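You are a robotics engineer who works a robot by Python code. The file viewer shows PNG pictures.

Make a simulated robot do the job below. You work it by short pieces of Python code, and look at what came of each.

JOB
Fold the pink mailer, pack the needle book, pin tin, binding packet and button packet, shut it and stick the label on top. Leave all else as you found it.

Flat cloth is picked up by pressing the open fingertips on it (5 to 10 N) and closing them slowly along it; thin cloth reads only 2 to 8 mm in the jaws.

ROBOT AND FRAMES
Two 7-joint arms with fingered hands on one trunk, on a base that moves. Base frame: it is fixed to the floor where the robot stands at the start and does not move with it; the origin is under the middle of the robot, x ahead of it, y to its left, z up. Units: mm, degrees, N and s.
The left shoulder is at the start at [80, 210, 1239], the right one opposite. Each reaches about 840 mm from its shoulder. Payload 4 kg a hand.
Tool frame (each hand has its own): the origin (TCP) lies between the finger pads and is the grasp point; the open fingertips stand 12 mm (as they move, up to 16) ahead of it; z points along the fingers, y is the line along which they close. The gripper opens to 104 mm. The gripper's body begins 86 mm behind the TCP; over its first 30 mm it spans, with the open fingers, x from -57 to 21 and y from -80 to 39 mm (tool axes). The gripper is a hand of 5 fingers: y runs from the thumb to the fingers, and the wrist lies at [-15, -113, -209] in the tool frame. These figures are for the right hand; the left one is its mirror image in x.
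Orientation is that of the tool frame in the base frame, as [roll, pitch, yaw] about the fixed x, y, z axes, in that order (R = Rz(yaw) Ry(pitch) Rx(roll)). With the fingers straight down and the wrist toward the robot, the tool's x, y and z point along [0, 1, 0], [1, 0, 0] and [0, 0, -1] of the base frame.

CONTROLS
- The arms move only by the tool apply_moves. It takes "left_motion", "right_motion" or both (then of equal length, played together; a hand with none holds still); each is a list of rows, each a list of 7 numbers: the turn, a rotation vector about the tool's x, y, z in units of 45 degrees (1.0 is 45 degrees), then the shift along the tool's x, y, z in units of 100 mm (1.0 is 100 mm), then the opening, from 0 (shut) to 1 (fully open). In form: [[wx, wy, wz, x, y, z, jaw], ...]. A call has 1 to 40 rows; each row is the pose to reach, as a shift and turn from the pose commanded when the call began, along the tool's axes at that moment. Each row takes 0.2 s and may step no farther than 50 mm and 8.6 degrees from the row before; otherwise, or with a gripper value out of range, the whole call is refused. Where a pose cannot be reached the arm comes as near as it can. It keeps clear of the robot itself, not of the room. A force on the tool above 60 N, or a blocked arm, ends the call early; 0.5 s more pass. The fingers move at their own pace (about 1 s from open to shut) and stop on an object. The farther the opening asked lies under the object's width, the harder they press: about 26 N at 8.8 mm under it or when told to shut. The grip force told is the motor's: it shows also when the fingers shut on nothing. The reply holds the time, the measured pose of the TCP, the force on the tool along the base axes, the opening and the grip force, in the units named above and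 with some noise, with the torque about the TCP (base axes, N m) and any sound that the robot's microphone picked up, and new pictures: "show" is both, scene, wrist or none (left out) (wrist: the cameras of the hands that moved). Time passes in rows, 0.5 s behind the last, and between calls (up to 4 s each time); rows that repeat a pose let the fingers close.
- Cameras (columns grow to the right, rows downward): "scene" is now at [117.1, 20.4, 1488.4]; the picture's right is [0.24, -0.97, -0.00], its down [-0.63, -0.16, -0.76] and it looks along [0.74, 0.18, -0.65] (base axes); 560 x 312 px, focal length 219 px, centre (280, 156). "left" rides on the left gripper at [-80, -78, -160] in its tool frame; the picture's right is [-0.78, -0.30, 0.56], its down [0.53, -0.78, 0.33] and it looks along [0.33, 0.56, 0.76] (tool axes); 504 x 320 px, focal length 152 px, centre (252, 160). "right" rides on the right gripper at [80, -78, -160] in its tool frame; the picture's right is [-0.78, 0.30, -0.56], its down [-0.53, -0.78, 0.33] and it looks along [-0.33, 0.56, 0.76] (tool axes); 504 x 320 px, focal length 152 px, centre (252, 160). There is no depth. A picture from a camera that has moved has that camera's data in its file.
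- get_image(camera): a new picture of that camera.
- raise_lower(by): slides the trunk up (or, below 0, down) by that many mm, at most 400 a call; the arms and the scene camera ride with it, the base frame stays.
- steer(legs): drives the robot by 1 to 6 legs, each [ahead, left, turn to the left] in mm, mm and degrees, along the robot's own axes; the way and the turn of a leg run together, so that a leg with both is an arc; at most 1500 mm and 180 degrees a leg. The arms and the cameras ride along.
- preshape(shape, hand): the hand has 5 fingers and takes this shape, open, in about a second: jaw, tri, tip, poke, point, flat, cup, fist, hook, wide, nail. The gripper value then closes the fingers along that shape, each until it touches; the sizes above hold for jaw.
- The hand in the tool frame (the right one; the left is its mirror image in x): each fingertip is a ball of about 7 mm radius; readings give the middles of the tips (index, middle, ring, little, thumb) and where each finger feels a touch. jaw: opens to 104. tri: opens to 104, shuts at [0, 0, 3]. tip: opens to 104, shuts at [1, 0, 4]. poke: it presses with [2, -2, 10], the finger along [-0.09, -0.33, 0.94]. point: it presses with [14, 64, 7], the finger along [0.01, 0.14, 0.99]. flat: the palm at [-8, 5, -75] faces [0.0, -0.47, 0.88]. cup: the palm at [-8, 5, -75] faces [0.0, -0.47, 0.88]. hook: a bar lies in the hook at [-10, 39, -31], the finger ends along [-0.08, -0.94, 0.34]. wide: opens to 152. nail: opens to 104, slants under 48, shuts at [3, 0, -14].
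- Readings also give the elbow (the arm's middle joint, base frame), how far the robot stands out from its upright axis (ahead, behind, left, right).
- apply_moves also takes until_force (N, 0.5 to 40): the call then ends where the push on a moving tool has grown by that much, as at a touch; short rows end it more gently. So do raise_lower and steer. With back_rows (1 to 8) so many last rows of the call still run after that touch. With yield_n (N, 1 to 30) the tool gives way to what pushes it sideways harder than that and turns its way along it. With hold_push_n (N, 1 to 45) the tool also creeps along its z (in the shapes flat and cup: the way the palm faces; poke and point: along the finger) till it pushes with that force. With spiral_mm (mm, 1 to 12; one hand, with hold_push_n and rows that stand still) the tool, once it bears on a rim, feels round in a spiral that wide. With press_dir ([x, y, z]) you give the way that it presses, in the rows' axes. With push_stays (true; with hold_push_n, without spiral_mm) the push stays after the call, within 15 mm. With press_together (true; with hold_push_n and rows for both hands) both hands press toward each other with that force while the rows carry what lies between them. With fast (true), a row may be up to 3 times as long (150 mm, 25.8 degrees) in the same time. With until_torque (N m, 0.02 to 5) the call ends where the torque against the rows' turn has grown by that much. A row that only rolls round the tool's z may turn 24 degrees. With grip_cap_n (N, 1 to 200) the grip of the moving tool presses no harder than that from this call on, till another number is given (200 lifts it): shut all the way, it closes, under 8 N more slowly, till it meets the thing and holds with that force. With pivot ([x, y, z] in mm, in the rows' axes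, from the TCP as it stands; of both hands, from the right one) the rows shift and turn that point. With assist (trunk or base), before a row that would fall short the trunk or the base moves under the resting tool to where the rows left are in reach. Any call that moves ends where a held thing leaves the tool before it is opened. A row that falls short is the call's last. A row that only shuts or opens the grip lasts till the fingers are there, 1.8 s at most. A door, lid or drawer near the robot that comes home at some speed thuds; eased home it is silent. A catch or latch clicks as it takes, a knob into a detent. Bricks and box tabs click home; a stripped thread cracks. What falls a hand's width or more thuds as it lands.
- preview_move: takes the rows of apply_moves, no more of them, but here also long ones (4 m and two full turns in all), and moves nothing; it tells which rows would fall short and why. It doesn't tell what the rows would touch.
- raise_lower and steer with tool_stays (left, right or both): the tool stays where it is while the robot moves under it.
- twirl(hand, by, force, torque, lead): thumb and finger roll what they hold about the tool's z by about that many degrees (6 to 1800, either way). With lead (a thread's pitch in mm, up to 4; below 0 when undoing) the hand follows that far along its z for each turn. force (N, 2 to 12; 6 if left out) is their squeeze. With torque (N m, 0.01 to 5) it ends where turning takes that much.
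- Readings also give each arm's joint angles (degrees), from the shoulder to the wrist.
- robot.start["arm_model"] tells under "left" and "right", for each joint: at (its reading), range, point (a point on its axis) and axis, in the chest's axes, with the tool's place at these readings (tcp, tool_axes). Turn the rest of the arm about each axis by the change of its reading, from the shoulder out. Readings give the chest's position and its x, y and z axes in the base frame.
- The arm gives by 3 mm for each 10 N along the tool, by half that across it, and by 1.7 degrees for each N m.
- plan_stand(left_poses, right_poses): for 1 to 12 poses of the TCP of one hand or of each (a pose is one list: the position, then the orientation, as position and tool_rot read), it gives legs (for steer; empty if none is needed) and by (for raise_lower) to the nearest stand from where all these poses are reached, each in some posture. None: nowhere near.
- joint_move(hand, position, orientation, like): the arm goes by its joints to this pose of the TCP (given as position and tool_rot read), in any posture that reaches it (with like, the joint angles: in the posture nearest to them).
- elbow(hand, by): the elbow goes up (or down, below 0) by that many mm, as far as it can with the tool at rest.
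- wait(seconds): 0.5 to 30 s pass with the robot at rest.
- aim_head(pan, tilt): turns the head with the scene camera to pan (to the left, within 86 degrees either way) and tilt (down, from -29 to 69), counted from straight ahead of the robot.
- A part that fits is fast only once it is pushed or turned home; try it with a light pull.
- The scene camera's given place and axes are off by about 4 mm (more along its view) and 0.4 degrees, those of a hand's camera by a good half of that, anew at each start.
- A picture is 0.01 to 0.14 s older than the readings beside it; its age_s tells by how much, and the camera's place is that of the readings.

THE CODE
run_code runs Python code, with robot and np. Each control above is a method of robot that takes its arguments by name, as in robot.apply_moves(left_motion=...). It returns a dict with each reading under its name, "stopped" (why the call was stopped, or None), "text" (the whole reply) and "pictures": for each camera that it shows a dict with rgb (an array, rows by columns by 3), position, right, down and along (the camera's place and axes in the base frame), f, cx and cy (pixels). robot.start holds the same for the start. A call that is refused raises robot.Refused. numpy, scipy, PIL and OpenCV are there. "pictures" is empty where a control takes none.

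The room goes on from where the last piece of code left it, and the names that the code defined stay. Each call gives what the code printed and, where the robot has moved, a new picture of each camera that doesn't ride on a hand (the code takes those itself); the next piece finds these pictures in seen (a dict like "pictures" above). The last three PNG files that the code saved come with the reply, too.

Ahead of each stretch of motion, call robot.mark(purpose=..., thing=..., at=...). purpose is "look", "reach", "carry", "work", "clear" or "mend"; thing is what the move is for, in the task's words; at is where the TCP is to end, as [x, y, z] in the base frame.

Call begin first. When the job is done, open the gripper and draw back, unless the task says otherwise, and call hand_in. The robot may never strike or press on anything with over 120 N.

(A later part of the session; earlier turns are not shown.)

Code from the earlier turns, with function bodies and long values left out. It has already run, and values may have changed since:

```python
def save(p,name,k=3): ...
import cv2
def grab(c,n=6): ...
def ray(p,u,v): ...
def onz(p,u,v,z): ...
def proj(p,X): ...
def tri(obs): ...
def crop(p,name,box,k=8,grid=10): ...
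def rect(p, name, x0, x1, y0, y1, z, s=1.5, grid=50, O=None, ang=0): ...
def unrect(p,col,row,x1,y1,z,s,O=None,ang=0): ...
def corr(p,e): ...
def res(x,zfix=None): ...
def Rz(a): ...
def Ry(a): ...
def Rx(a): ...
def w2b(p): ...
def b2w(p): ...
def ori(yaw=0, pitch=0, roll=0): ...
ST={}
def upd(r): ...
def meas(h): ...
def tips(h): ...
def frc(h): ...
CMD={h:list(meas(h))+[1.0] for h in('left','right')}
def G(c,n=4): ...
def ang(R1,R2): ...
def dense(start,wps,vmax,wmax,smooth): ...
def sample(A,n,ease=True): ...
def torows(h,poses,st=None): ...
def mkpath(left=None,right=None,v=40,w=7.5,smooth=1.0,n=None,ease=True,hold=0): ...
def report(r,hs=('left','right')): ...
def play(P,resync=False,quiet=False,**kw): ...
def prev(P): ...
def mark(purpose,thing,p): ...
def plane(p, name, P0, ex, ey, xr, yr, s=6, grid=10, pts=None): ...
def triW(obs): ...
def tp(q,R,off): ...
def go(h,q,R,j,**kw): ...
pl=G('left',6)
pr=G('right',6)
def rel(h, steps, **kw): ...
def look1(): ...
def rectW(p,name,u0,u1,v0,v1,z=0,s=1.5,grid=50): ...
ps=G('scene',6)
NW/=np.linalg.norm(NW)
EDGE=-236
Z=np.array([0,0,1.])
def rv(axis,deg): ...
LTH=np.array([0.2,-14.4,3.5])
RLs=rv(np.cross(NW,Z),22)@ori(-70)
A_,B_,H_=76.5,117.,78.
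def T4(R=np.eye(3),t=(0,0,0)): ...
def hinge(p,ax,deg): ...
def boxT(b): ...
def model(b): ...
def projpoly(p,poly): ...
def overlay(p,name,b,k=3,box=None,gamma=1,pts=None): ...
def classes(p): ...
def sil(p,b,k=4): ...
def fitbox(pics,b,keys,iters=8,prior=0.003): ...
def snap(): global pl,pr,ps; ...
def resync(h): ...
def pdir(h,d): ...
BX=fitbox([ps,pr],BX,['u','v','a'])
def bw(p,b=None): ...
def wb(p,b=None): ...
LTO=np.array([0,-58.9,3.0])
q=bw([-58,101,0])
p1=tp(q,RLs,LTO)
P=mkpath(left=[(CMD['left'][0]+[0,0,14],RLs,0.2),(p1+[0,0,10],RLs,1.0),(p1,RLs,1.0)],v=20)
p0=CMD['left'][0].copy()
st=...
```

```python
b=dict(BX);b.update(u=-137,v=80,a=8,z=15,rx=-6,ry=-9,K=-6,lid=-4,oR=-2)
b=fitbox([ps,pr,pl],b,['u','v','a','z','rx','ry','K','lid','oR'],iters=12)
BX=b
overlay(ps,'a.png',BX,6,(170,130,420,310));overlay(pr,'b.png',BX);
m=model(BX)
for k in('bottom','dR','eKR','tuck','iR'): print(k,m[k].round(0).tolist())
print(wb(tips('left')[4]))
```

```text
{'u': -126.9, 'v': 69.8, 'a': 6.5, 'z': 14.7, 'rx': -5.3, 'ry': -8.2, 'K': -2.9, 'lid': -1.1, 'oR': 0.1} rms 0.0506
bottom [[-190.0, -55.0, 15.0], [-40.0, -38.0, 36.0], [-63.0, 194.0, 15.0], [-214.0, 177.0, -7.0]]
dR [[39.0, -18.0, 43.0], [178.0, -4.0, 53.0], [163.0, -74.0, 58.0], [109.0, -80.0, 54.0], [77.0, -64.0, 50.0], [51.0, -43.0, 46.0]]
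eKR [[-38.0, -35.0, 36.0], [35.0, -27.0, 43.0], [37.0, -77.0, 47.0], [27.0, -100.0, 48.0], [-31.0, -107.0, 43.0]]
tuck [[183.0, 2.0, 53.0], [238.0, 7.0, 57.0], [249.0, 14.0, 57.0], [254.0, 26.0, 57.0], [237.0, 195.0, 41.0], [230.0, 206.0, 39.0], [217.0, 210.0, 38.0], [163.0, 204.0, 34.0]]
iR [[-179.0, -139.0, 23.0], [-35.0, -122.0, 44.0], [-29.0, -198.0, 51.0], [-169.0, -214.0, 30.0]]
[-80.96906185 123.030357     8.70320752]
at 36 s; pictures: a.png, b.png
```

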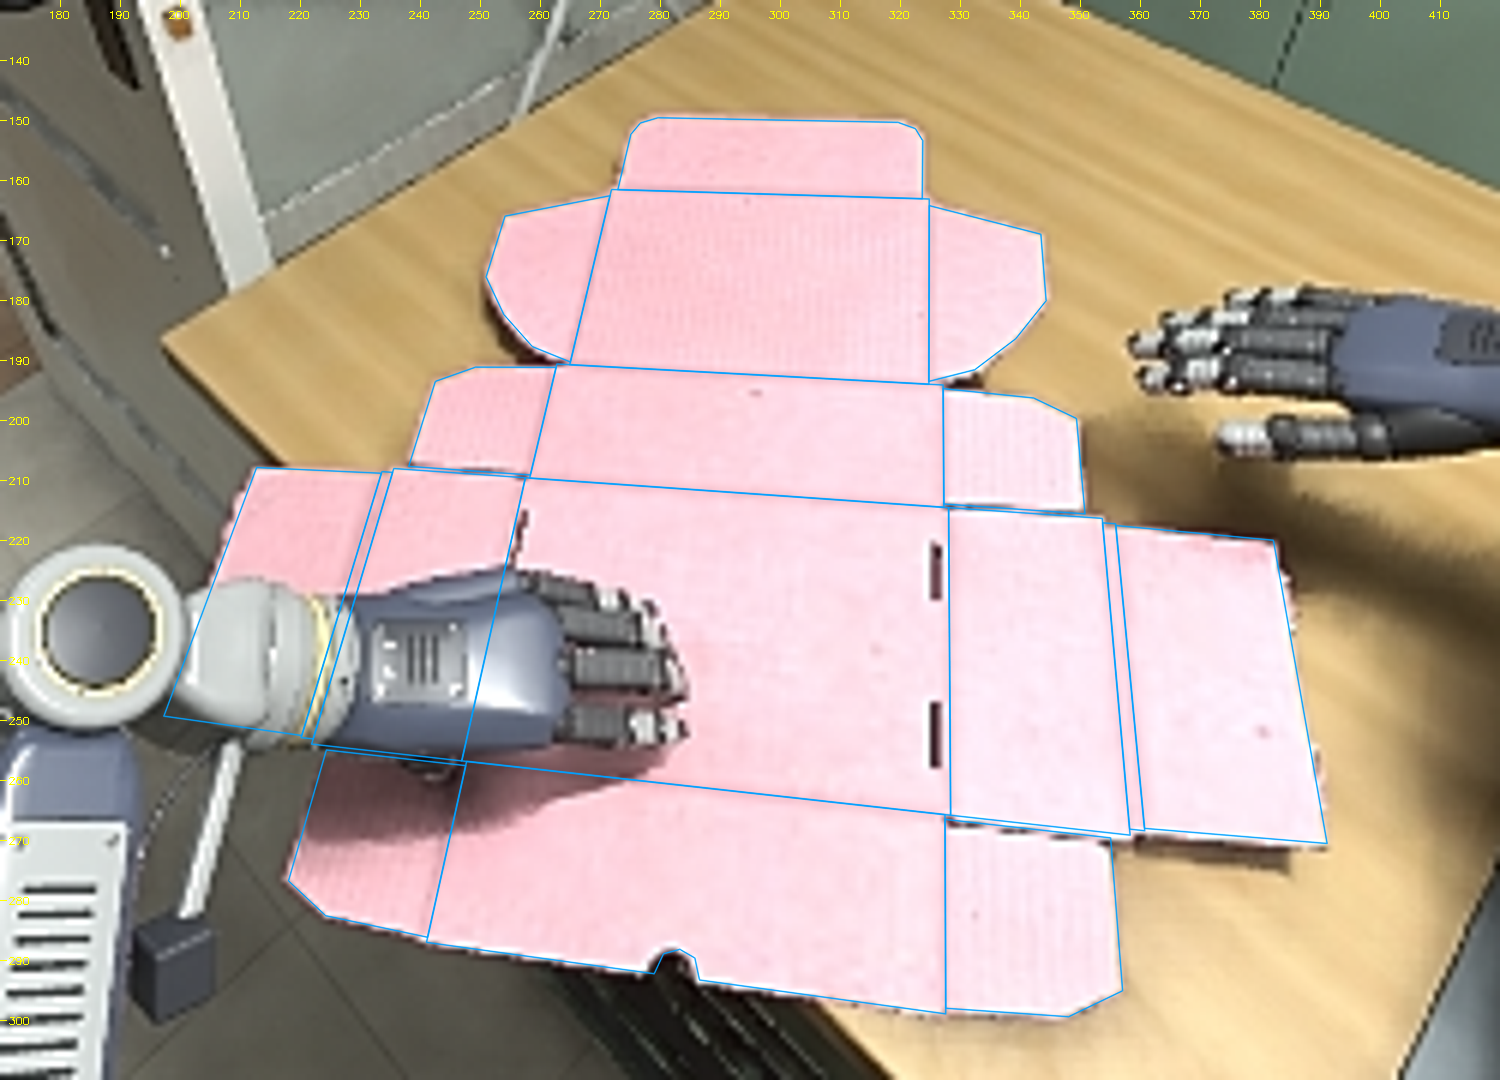

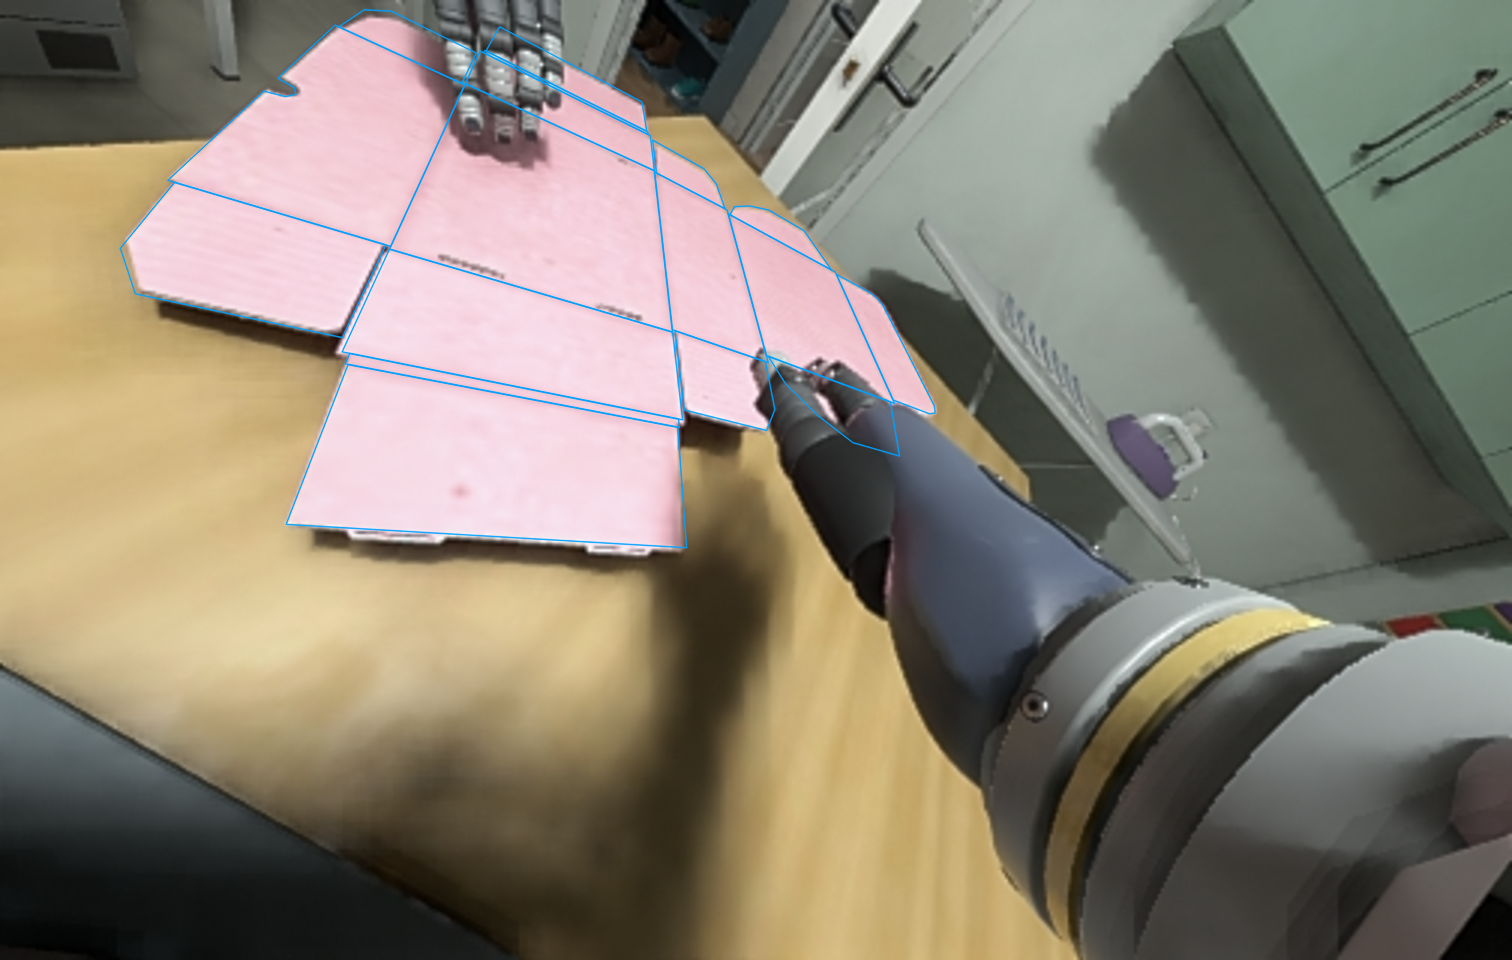

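```python
BASES=np.array([[8,28,-78],[-10,27,-80],[-28,22,-80],[-45,15,-82],[10,-25,-100.]]); FLEN=[87,95,91,75,108]
FN=['index','middle','ring','little','thumb']
JO=np.array([[6,58,3],[-11,59,4],[-28,60,0],[-43,57,-19],[0,-59,2.]]); JS=np.array([[6,7,4],[-11,7,4],[-27,8,0],[-42,10,-12],[0,-8,3.]])
def jawtips(j): return JS+(JO-JS)*j
def spheres(h,tp_):
    # tp_: tips in right-hand convention
    S=[]
    for i in range(5):
        a,t=BASES[i],np.array(tp_[i],float); c=np.linalg.norm(t-a); d=(t-a)/c
        sag=np.sqrt(max(0,3*c*(FLEN[i]-c)/8)) if c<FLEN[i] else 0
        nb=np.cross(d,[1,0,0])*(1 if i<4 else -1); nb/=np.linalg.norm(nb)
        for s in np.linspace(0,1,11):
            r=(9-2*s) if i<4 else max(9,16-14*s)
            S.append((FN[i]+('tip' if s>.85 else ''),a+(t-a)*s+nb*sag*4*s*(1-s),r))
    W0=np.array([-15,-50,-130.])
    for i in range(4):
        for s in np.linspace(.1,.9,6): S.append(('palm',BASES[i]*(1-s)+(W0+[(1.5-i)*10,0,0])*s,14))
    for s in np.linspace(0,1,5): S.append(('wrist',W0*(1-s)+np.array([-15,-113,-209.])*s,32+20*s))
    for s in np.linspace(0,1,5): S.append(('camera',np.array([15,-78,-165.])*(1-s)+np.array([80,-78,-160.])*s,9 if s<1 else 22))
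    C=np.array([s[1] for s in S])
    if h=='left': C=C*[-1,1,1]
    return [s[0] for s in S],C,np.array([s[2] for s in S])
def pdist(C,poly):
    n=np.cross(poly[1]-poly[0],poly[2]-poly[1]); n/=np.linalg.norm(n); e1=(poly[1]-poly[0]); e1/=np.linalg.norm(e1); e2=np.cross(n,e1)
    q=(poly-poly[0])@np.c_[e1,e2]; c=(C-poly[0])@np.c_[e1,e2,n]
    cont=q.astype(np.float32); dd=np.array([max(0,-cv2.pointPolygonTest(cont,(float(x),float(y)),True)) for x,y in c[:,:2]])
    return np.hypot(dd,c[:,2])
def dispdist(C):
    o=np.array([-235,-305.]);ex=np.array([125,-35.]);ex/=np.linalg.norm(ex);ey=np.array([ex[1],-ex[0]])
    x=(C[:,:2]-o)@ex;y=(C[:,:2]-o)@ey
    return np.sqrt(np.maximum(0,np.maximum(-30-x,x-135))**2+np.maximum(0,np.maximum(-y,y-118))**2+np.maximum(0,C[:,2]-80)**2)
def clear(h,pose,b,tp_=None,thr=8,skip=()):
    p,R,j=pose; N,C,r=spheres(h,jawtips(j) if tp_ is None else tp_); C=p+C@R.T; out={}
    D={k:pdist(C,v)-1 for k,v in model(b).items() if k not in skip} if b else {}
    D['table']=np.hypot(np.maximum(0,EDGE-C@NW),np.maximum(0,C[:,2])); D['disp']=dispdist(C)
    for k,d in D.items():
        d=d-r
        for i in np.where(d<thr)[0]:
            key=N[i]+'>'+k; out[key]=min(out.get(key,99),round(float(d[i])))
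    return out
r=robot.get_image(camera='scene'); FLAT=np.array(ST['right_fingertips']); print(FLAT)
IDX=FLAT[0].copy()
RI=ori(62,15); dI=np.array([np.cos(np.radians(62)),np.sin(np.radians(62)),0])
qf=np.array([119,-36,21.])
wps=[(tp(qf-95*dI+[0,0,55],RI,IDX),RI,1.0),(tp(qf-85*dI+[0,0,6],RI,IDX),RI,1.0),(tp(qf,RI,IDX),RI,1.0)]
P=mkpath(right=wps,v=28)
for ps_ in P['right']: print((ps_[0]+ps_[1]@IDX).round(),clear('right',ps_,BX,FLAT))
prev(P);
```

```text
[[ 12.5  95.9 -24.8]
 [-10.7 106.2 -19.6]
 [-33.5  98.5 -23.4]
 [-55.1  76.1 -36. ]
 [ 39.5  57.1 -46.7]]
[   7. -123.  117.] {}
[  28. -122.  104.] {}
[  50. -121.   91.] {}
[  70. -119.   76.] {}
[  77. -116.   53.] {}
[  80. -109.   31.] {}
[ 91. -89.  25.] {}
[103. -67.  23.] {}
[114. -46.  22.] {'index>dR': 2}
[119. -36.  21.] {'index>dR': -2, 'middle>dR': 5, 'thumbtip>dR': 7}
10 rows: every row is in reach
right fingertips at the last pose, as now bent (base frame): [[881.0, 518.0, 871.0], [900.0, 535.0, 868.0], [924.0, 532.0, 870.0], [951.0, 514.0, 877.0], [865.0, 469.0, 882.0]]
at 36 s; pictures: scene
```

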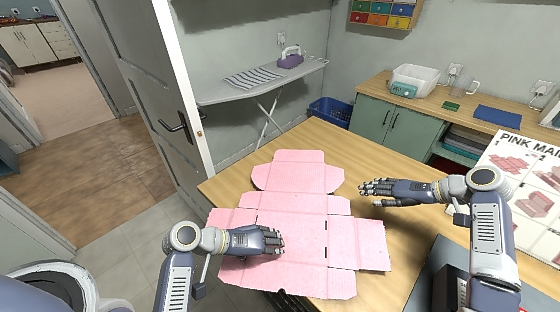

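```python
qf=np.array([119,-36,17.])
wps=[(tp(qf-95*dI+[0,0,55],RI,IDX),RI,1.0),(tp(qf-85*dI+[0,0,6],RI,IDX),RI,1.0),(tp(qf,RI,IDX),RI,1.0)]
P=mkpath(right=wps,v=28)
mark("reach","under the mailer's lid",wps[-1][0])
r=play(P); print(tips('right').round(1))
snap(); BX=fitbox([ps,pr,pl],BX,['u','v','a','z','rx','ry','K'],iters=6)
overlay(ps,'a.png',BX,5,(170,130,460,310));overlay(pr,'b.png',BX);
```

```text
t 38.2 stopped: None
  left p [-203.   131.5   16.7] err [ 0.7 -1.1 -1.7] aerr 0.3 F [ 0.5 -0.1  2.5] T [ 0.18  0.06 -0.01] w 98.4 g 0.1 q [ 14.  -7.   8. 111.  54. -89. -90.] elb [-563.  178.   93.]
  right p [  90.9 -117.9  -32.1] err [ 1.4  0.1 -0.3] aerr 0.5 F [0.6 0.1 0. ] T [-0.01 -0.01  0.  ] w 95.9 g 0.1 q [  6.  57.  -8.  17.  62. -61. -89.] elb [-266. -255.  207.]
  > left_touch: [-, -, -, -, [0.1, -59.9, 7.6]]
  > right joints allow a turn about the tool's z of: [140.0, 0.0]
[[120.6 -36.4  17.3]
 [146.4 -37.3  14.9]
 [161.  -54.9  15.7]
 [169.8 -87.7  22.5]
 [ 75.7 -62.3  28. ]]
{'u': -127.2, 'v': 68.3, 'a': 6.3, 'z': 14.8, 'rx': -5.7, 'ry': -9.5, 'K': -3.8} rms 0.0902
at 38 s; pictures: scene, a.png, b.png
```

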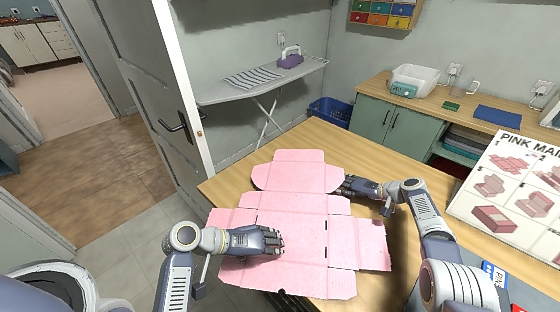

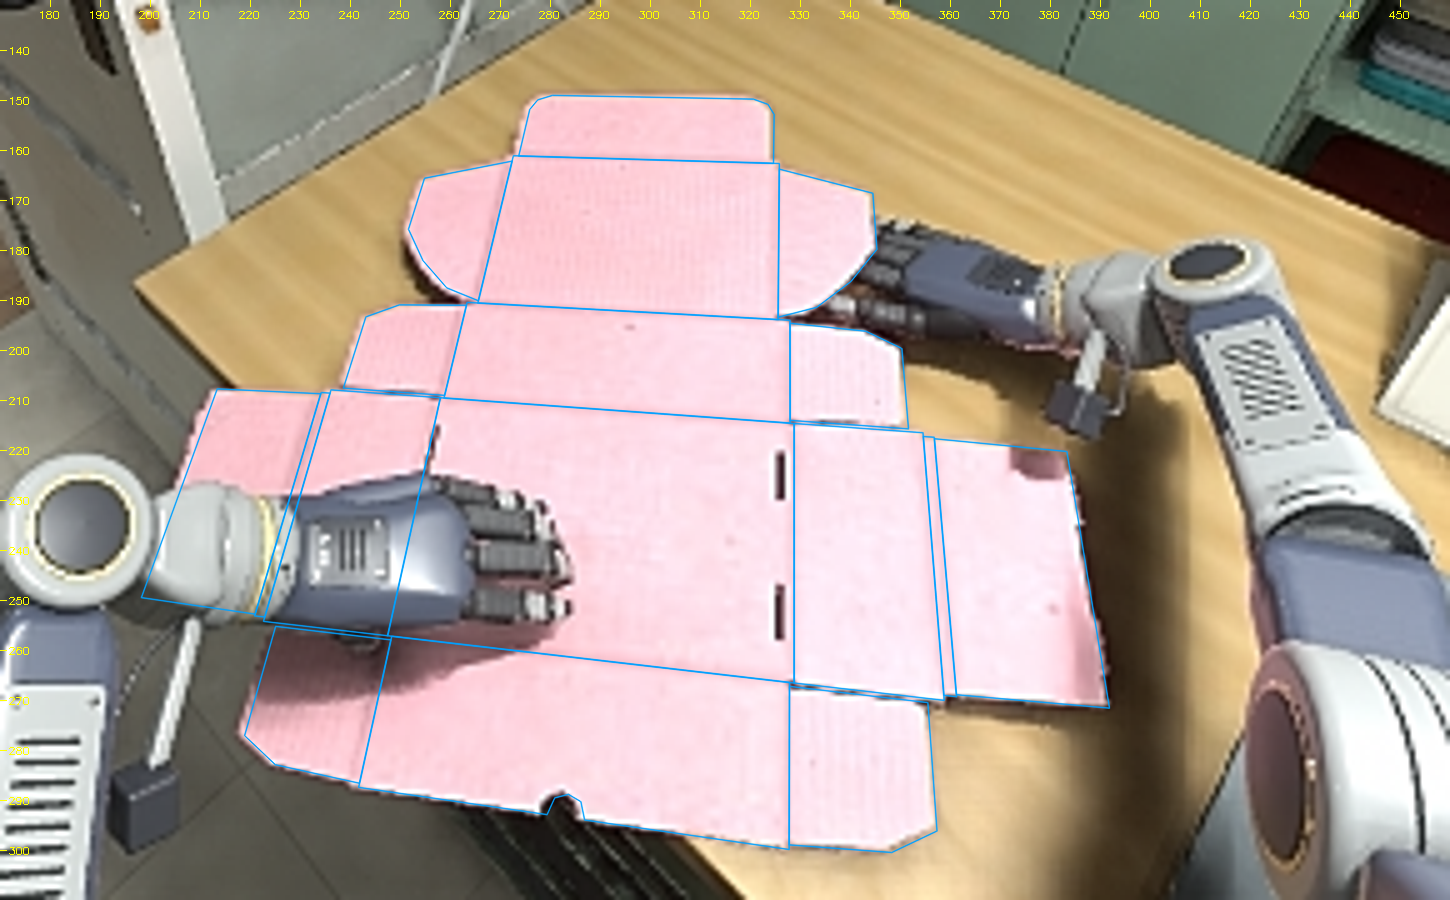

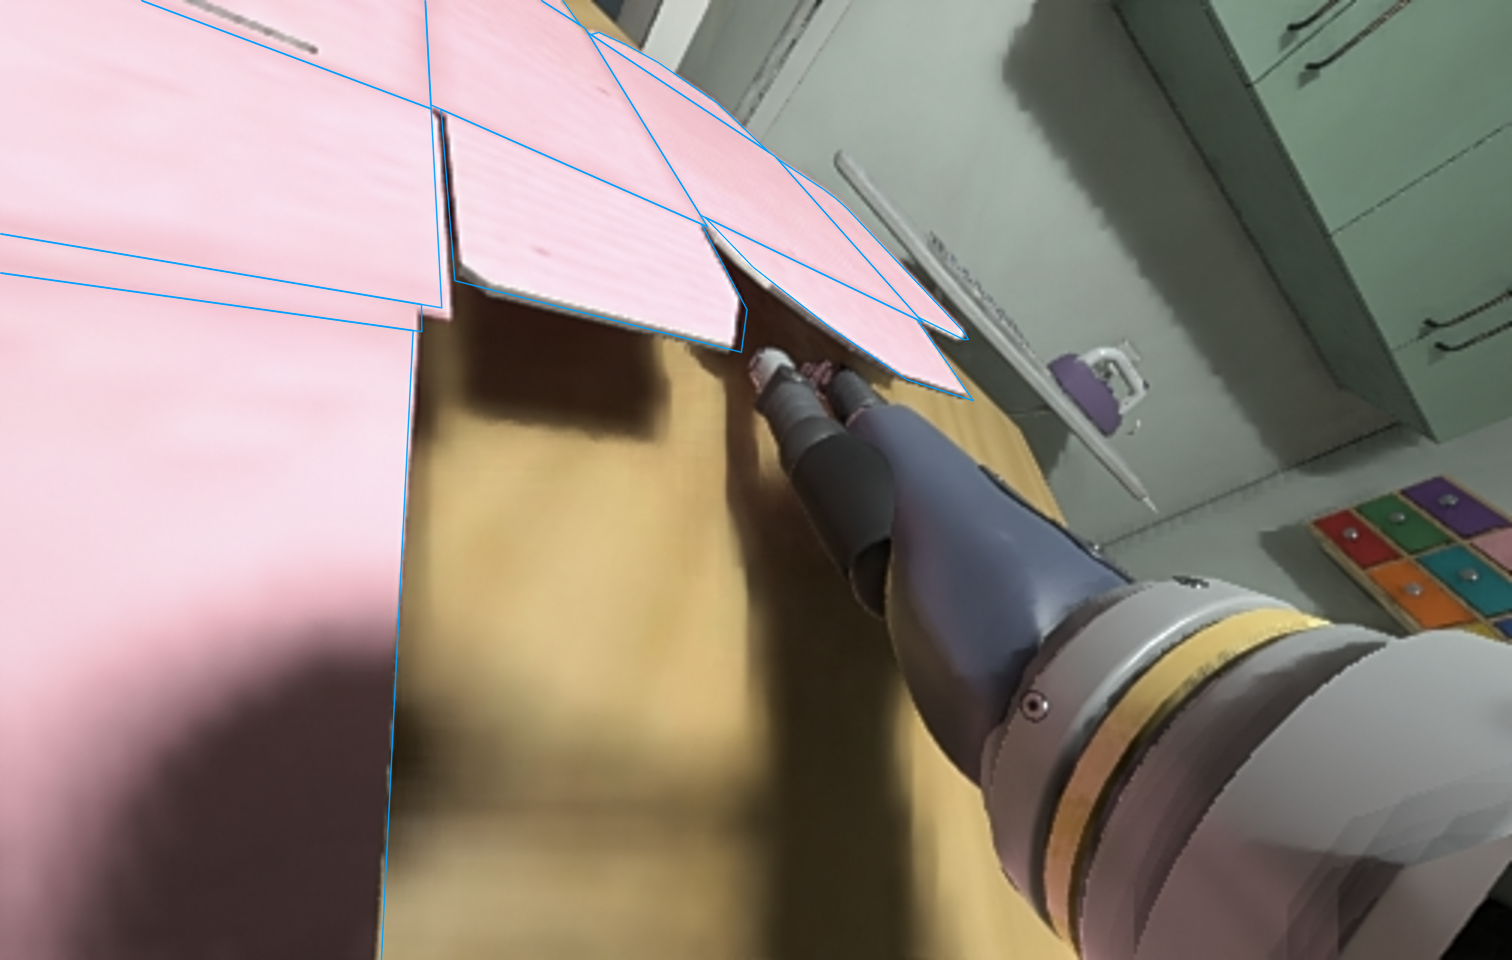

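```python
BF=dict(BX);BF.update(z=1.5,rx=0,ry=0,K=0,lid=0,oR=0,u=-126.5,v=69,a=6.4)
resync('left')
RH=ori(-29,25); q=bw([5,-25,0],BF); q[2]=33
p1=tp(q,RH,LTH)
P=mkpath(left=[(CMD['left'][0]+[2,0,32],RLs,0.9),(p1+[-10,8,22],RH,0.12),(p1,RH,0.12)],v=30)
for x in P['left']: print(x[0].round(),clear('left',x,BX))
mark("reach","bottom of the mailer, to hold it down",p1-[0,0,20])
r=play(P,quiet=True)
r=play(mkpath(left=[(p1-[0,0,19],RH,0.12)],v=6,ease=False),quiet=True)
r=play({'left':[CMD['left']]*4},hold_push_n=16,push_stays=True,press_dir=pdir('left',-Z))
print(tips('left').round(1))
snap(); b=dict(BF);b.update(K=15,lid=3,dR=5)
BX=fitbox([ps,pr,pl],b,['u','v','a','K','lid','dR'],iters=10)
overlay(ps,'a.png',BX,5,(170,130,460,310));overlay(pr,'b.png',BX);
```

```text
[-202.  131.   29.] {}
[-197.  127.   47.] {}
[-183.  113.   52.] {}
[-169.   98.   54.] {}
[-154.   84.   57.] {}
[-140.   69.   60.] {}
[-126.   54.   62.] {}
[-114.   43.   53.] {}
[-109.   39.   42.] {'thumbtip>bottom': 5}
t 43.2 stopped: None
  left p [-108.5   39.9   20.1] err [-1.1  0.8  3.9] aerr 0.0 F [-2.   2.8 13.5] T [ 0.04  0.12 -0.02] w 12.8 g 0.0 q [  2.  -6. -12. 105.  25. -42. -30.] elb [-558.  192.   94.]
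  right p [  90.9 -116.7  -33.8] err [ 1.3  1.3 -2. ] aerr 0.4 F [ 0.  -0.1 -1.8] T [-0.03  0.04 -0.03] w 0.2 g 0.0 q [  6.  57.  -8.  16.  62. -60. -89.] elb [-264. -256.  206.]
  > left_mean force: [-2.22, 0.32, 8.61]
  > left_still pressing with: 16
  > left_touch: [-, -, -, -, [-4.4, -14.2, 12.3]]
  > right_mean force: [0.27, -0.3, -1.82]
  > right_touch: [[14.1, 61.3, -65.5], -, -, -, -]
  > left joints allow a turn about the tool's z of: [270.0, -140.0]
[[ -99.4   27.9   21.5]
 [ -90.2   42.6   23. ]
 [ -84.4   56.6   26.1]
 [ -79.7   72.5   37.9]
 [-116.4   44.4   14. ]]
{'u': -126.2, 'v': 70.6, 'a': 6.5, 'K': 9.0, 'lid': 5.5, 'dR': 16.1} rms 0.0744
at 43 s; pictures: scene, a.png, b.png
```

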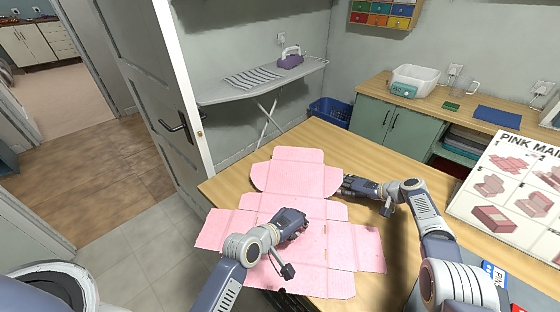

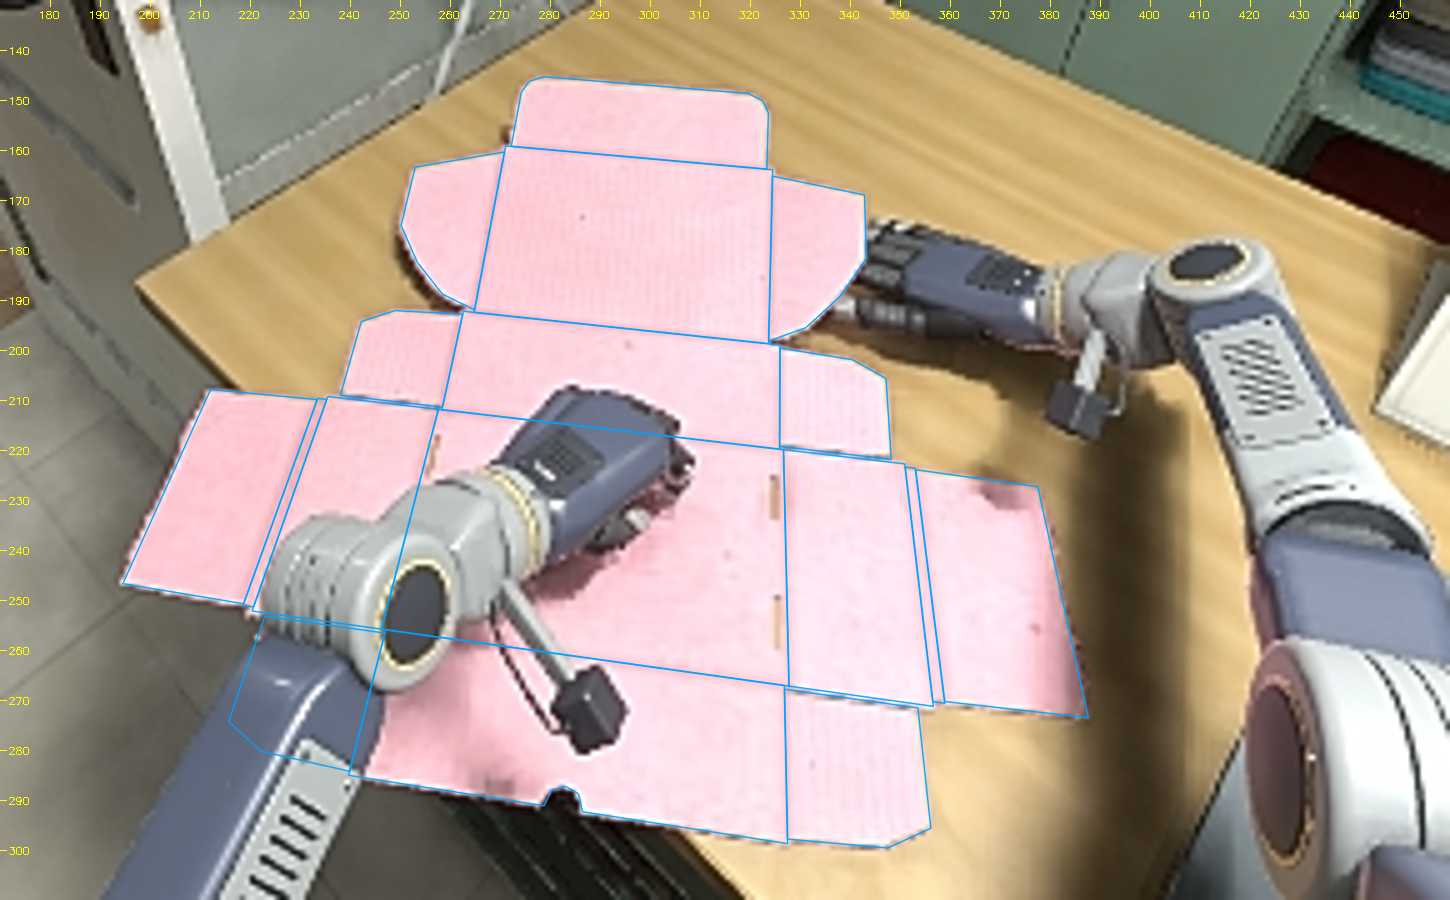

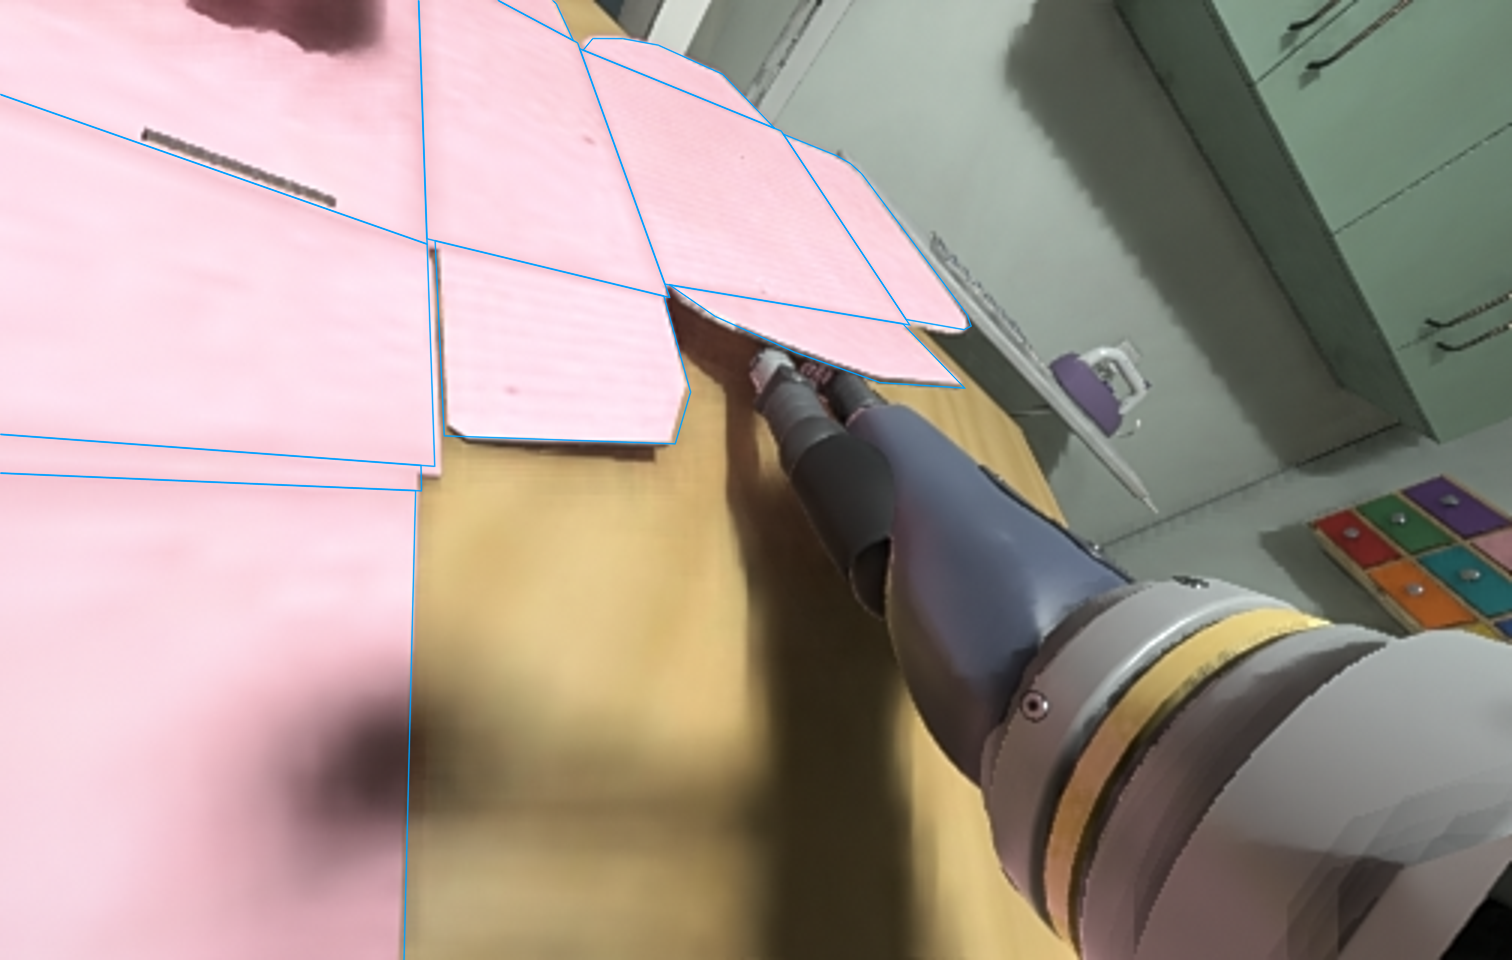

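```python
BF.update(u=BX['u'],v=BX['v'],a=BX['a']); THF=FLAT[4].copy()
def backpt(s,th,v,n=-10.5):
    t=np.radians(th); return bw([A_+s*np.cos(t)-n*np.sin(t),v,s*np.sin(t)+n*np.cos(t)],BF)
print(wb(tips('right')[4],BF))
def bpose(s,th,v,yaw,pitch):
    R=ori(yaw,pitch); return (tp(backpt(s,th,v),R,THF),R,1.0)
keys=[(112,23,-138,63,17),(104,32,-122,66,19),(92,42,-106,70,20),(78,56,-98,77,22),(68,72,-97,83,24),(66,85,-97,85,25),(66,96,-97,85,25)]
for k in keys:
    b=dict(BF);b.update(K=k[1]-1,dR=7); x=bpose(*k); print(k,clear('right',x,b,FLAT,thr=4),clear('left',CMD['left'],b,thr=15,skip=['bottom']))
P=mkpath(right=[bpose(*k) for k in keys],v=12,w=5,hold=3)
prev(P);
```

```text
[ 185.68566267 -153.65712383   24.68613664]
(112, 23, -138, 63, 17) {'index>dR': -4, 'thumbtip>dR': 2} {'indextip>table': 11, 'middletip>table': 11, 'thumb>table': 12, 'thumbtip>table': -1}
(104, 32, -122, 66, 19) {'index>dR': -4, 'thumbtip>dR': 1, 'palm>dR': 2} {'indextip>table': 11, 'middletip>table': 11, 'thumb>table': 12, 'thumbtip>table': -1}
(92, 42, -106, 70, 20) {'thumbtip>lid': -1, 'thumb>eKR': 0, 'index>dR': -3, 'thumb>dR': 3, 'thumbtip>dR': -1, 'palm>dR': -7} {'indextip>table': 11, 'middletip>table': 11, 'thumb>table': 12, 'thumbtip>table': -1}
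(78, 56, -98, 77, 22) {'thumb>back': 2, 'thumbtip>back': -1, 'thumbtip>lid': -1, 'thumb>eKR': -5, 'thumbtip>eKR': 2, 'thumbtip>dR': 2, 'palm>dR': 1} {'indextip>table': 11, 'middletip>table': 11, 'thumb>table': 12, 'thumbtip>table': -1}
(68, 72, -97, 83, 24) {'thumb>back': 3, 'thumbtip>back': -1, 'thumbtip>lid': 4, 'thumb>eKR': 0, 'thumbtip>eKR': 3} {'indextip>table': 11, 'middletip>table': 11, 'thumb>table': 12, 'thumbtip>table': -1}
(66, 85, -97, 85, 25) {'thumb>back': 2, 'thumbtip>back': -1, 'thumb>eKR': 2, 'thumbtip>eKR': 3} {'indextip>table': 11, 'middletip>table': 11, 'thumb>table': 12, 'thumbtip>table': -1}
(66, 96, -97, 85, 25) {'thumb>back': 1, 'thumbtip>back': -1, 'thumb>eKR': 0, 'thumbtip>eKR': 2} {'indextip>table': 11, 'middletip>table': 11, 'thumb>table': 12, 'thumbtip>table': -1}
16 rows: every row is in reach
right fingertips at the last pose, as now bent (base frame): [[748.0, 479.0, 915.0], [759.0, 502.0, 914.0], [782.0, 508.0, 915.0], [815.0, 502.0, 917.0], [754.0, 426.0, 918.0]]
at 43 s; pictures: scene
```

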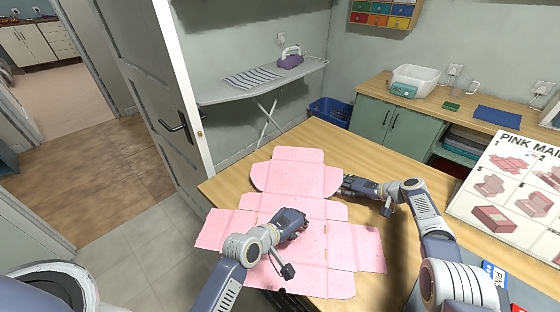

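```python
def bpose(s,th,v,yaw,pitch,roll=0):
    R=ori(yaw,pitch,roll); return (tp(backpt(s,th,v),R,THF),R,1.0)
keys=[(112,23,-143,63,17,2),(104,32,-132,67,21,7),(94,42,-118,72,23,11),(83,54,-103,79,25,12),(70,70,-97,84,26,6),(66,85,-97,86,26,2),(66,97,-97,87,26,0)]
for k in keys:
    b=dict(BF);b.update(K=k[1]-1,dR=10); x=bpose(*k); print(k,clear('right',x,b,FLAT,thr=3))
P=mkpath(right=[bpose(*k) for k in keys],v=12,w=5,hold=3)
pv=prev(P)
if 'every row is in reach' in pv['text']:
    mark("work","back wall of the mailer, fold up",P['right'][-1][0])
    r=play(P); print(wb(tips('right'),BF).round(1))
    snap(); b=dict(BF);b.update(K=95,lid=0,dR=8)
    BX=fitbox([ps,pr,pl],b,['u','v','a','K','lid','dR'],iters=10)
    overlay(ps,'a.png',BX,5,(170,100,460,310));overlay(pr,'b.png',BX);overlay(pl,'c.png',BX);
```

```text
(112, 23, -143, 63, 17, 2) {}
(104, 32, -132, 67, 21, 7) {'thumbtip>dR': 3}
(94, 42, -118, 72, 23, 11) {'thumbtip>dR': 1}
(83, 54, -103, 79, 25, 12) {'thumbtip>back': 0, 'thumbtip>lid': -1, 'thumb>eKR': 1, 'thumbtip>eKR': 1, 'thumbtip>dR': 0}
(70, 70, -97, 84, 26, 6) {'thumbtip>back': -1, 'thumbtip>lid': 2, 'thumb>eKR': 2, 'thumbtip>eKR': 3}
(66, 85, -97, 86, 26, 2) {'thumb>back': 2, 'thumbtip>back': -1, 'thumb>eKR': 2, 'thumbtip>eKR': 3}
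(66, 97, -97, 87, 26, 0) {'thumb>back': 2, 'thumbtip>back': -1, 'thumb>eKR': 1, 'thumbtip>eKR': 2}
16 rows: right hand would fall short: row 6, 7, 8, 9 (row 6: joint 4 at its end (1 is at the shoulder); short by 10.0 mm and 3.0 degrees; another posture of the arm reaches the last pose; with assist the robot looks for a place from which the rows are in reach)
right fingertips at the last pose, as now bent (base frame): [[746.0, 478.0, 916.0], [756.0, 502.0, 915.0], [778.0, 508.0, 915.0], [812.0, 503.0, 917.0], [753.0, 425.0, 918.0]]
at 43 s; pictures: scene
```

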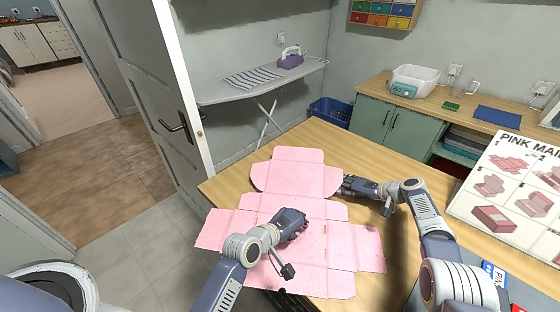

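```python
def reachd(h,pose):
    p,R=pose[:2]; w=p+R@np.array([-15 if h=='right' else 15,-113,-209.])
    ch=np.array(ST['chest position']);ax=np.array(ST['chest axes']); s=b2w(ch+76.8*ax[0]+(-210 if h=='right' else 210)*ax[1])
    return np.linalg.norm(w-s)
keys=[(112,23,-143,62,16,2),(104,32,-132,63,19,6),(94,42,-119,66,21,9),(83,54,-104,74,23,10),(70,70,-97,82,25,5),(66,85,-97,86,26,2),(66,97,-97,87,26,0)]
for k in keys:
    b=dict(BF);b.update(K=k[1]-1,dR=10); x=bpose(*k); print(k,round(reachd('right',x)),clear('right',x,b,FLAT,thr=3))
P=mkpath(right=[bpose(*k) for k in keys],v=12,w=5,hold=3)
pv=prev(P)
if 'every row is in reach' in pv['text']:
    mark("work","back wall of the mailer, fold up",P['right'][-1][0])
    r=play(P); print(wb(tips('right'),BF).round(1))
    snap(); b=dict(BF);b.update(K=95,lid=0,dR=8)
    BX=fitbox([ps,pr,pl],b,['u','v','a','K','lid','dR'],iters=10)
    overlay(ps,'a.png',BX,5,(170,100,460,310));overlay(pr,'b.png',BX);overlay(pl,'c.png',BX);
```

```text
(112, 23, -143, 62, 16, 2) 588 {'index>dR': 3}
(104, 32, -132, 63, 19, 6) 582 {'thumbtip>dR': 3}
(94, 42, -119, 66, 21, 9) 579 {'thumb>eKR': -1, 'thumbtip>dR': 1}
(83, 54, -104, 74, 23, 10) 588 {'thumbtip>back': 0, 'thumbtip>lid': -1, 'thumb>eKR': -4, 'thumbtip>eKR': 0, 'thumbtip>dR': -1}
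(70, 70, -97, 82, 25, 5) 589 {'thumb>back': 2, 'thumbtip>back': -1, 'thumbtip>lid': 2, 'thumb>eKR': -1, 'thumbtip>eKR': 3}
(66, 85, -97, 86, 26, 2) 583 {'thumb>back': 2, 'thumbtip>back': -1, 'thumb>eKR': 2, 'thumbtip>eKR': 3}
(66, 97, -97, 87, 26, 0) 570 {'thumb>back': 2, 'thumbtip>back': -1, 'thumb>eKR': 1, 'thumbtip>eKR': 2}
16 rows: every row is in reach
right fingertips at the last pose, as now bent (base frame): [[746.0, 478.0, 916.0], [756.0, 502.0, 915.0], [778.0, 508.0, 915.0], [812.0, 503.0, 917.0], [753.0, 425.0, 918.0]]
t 46.8 stopped: None
  left p [-108.2   40.4   21.4] err [-0.8  1.3  5.2] aerr 0.2 F [ 1.9  1.8 15.5] T [0.03 0.11 0.02] w 14.2 g 0.0 q [  2.  -6. -12. 105.  25. -41. -30.] elb [-560.  196.   91.]
  right p [  2.5 -47.6   2.4] err [1.5 2.2 1.1] aerr 0.8 F [2.8 0.  1.1] T [-0.02  0.23 -0.12] w 96.1 g 0.1 q [  3.  49.  -5.  30.  68. -83. -98.] elb [-291. -240.  179.]
  > left_mean force: [-0.66, 1.5, 16.29]
  > left_still pressing with: 16
  > left_touch: [-, -, -, -, [-4.3, -15.9, 12.6]]
  > right_mean force: [0.96, 2.91, 1.31]
  > right_touch: [-, -, -, -, [50.2, 53.8, -48.9]]
  > right joints allow a turn about the tool's z of: [210.0, -10.0]
[[115.3 -56.5  66.9]
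 [140.4 -48.9  65.8]
 [159.7 -61.1  64.8]
 [178.1 -90.3  66.8]
 [ 77.3 -96.   68.6]]
{'u': -127.3, 'v': 69.9, 'a': 6.9, 'K': 95.5, 'lid': 0.4, 'dR': 8.4} rms 0.0895
at 47 s; pictures: scene, a.png, b.png, c.png
```

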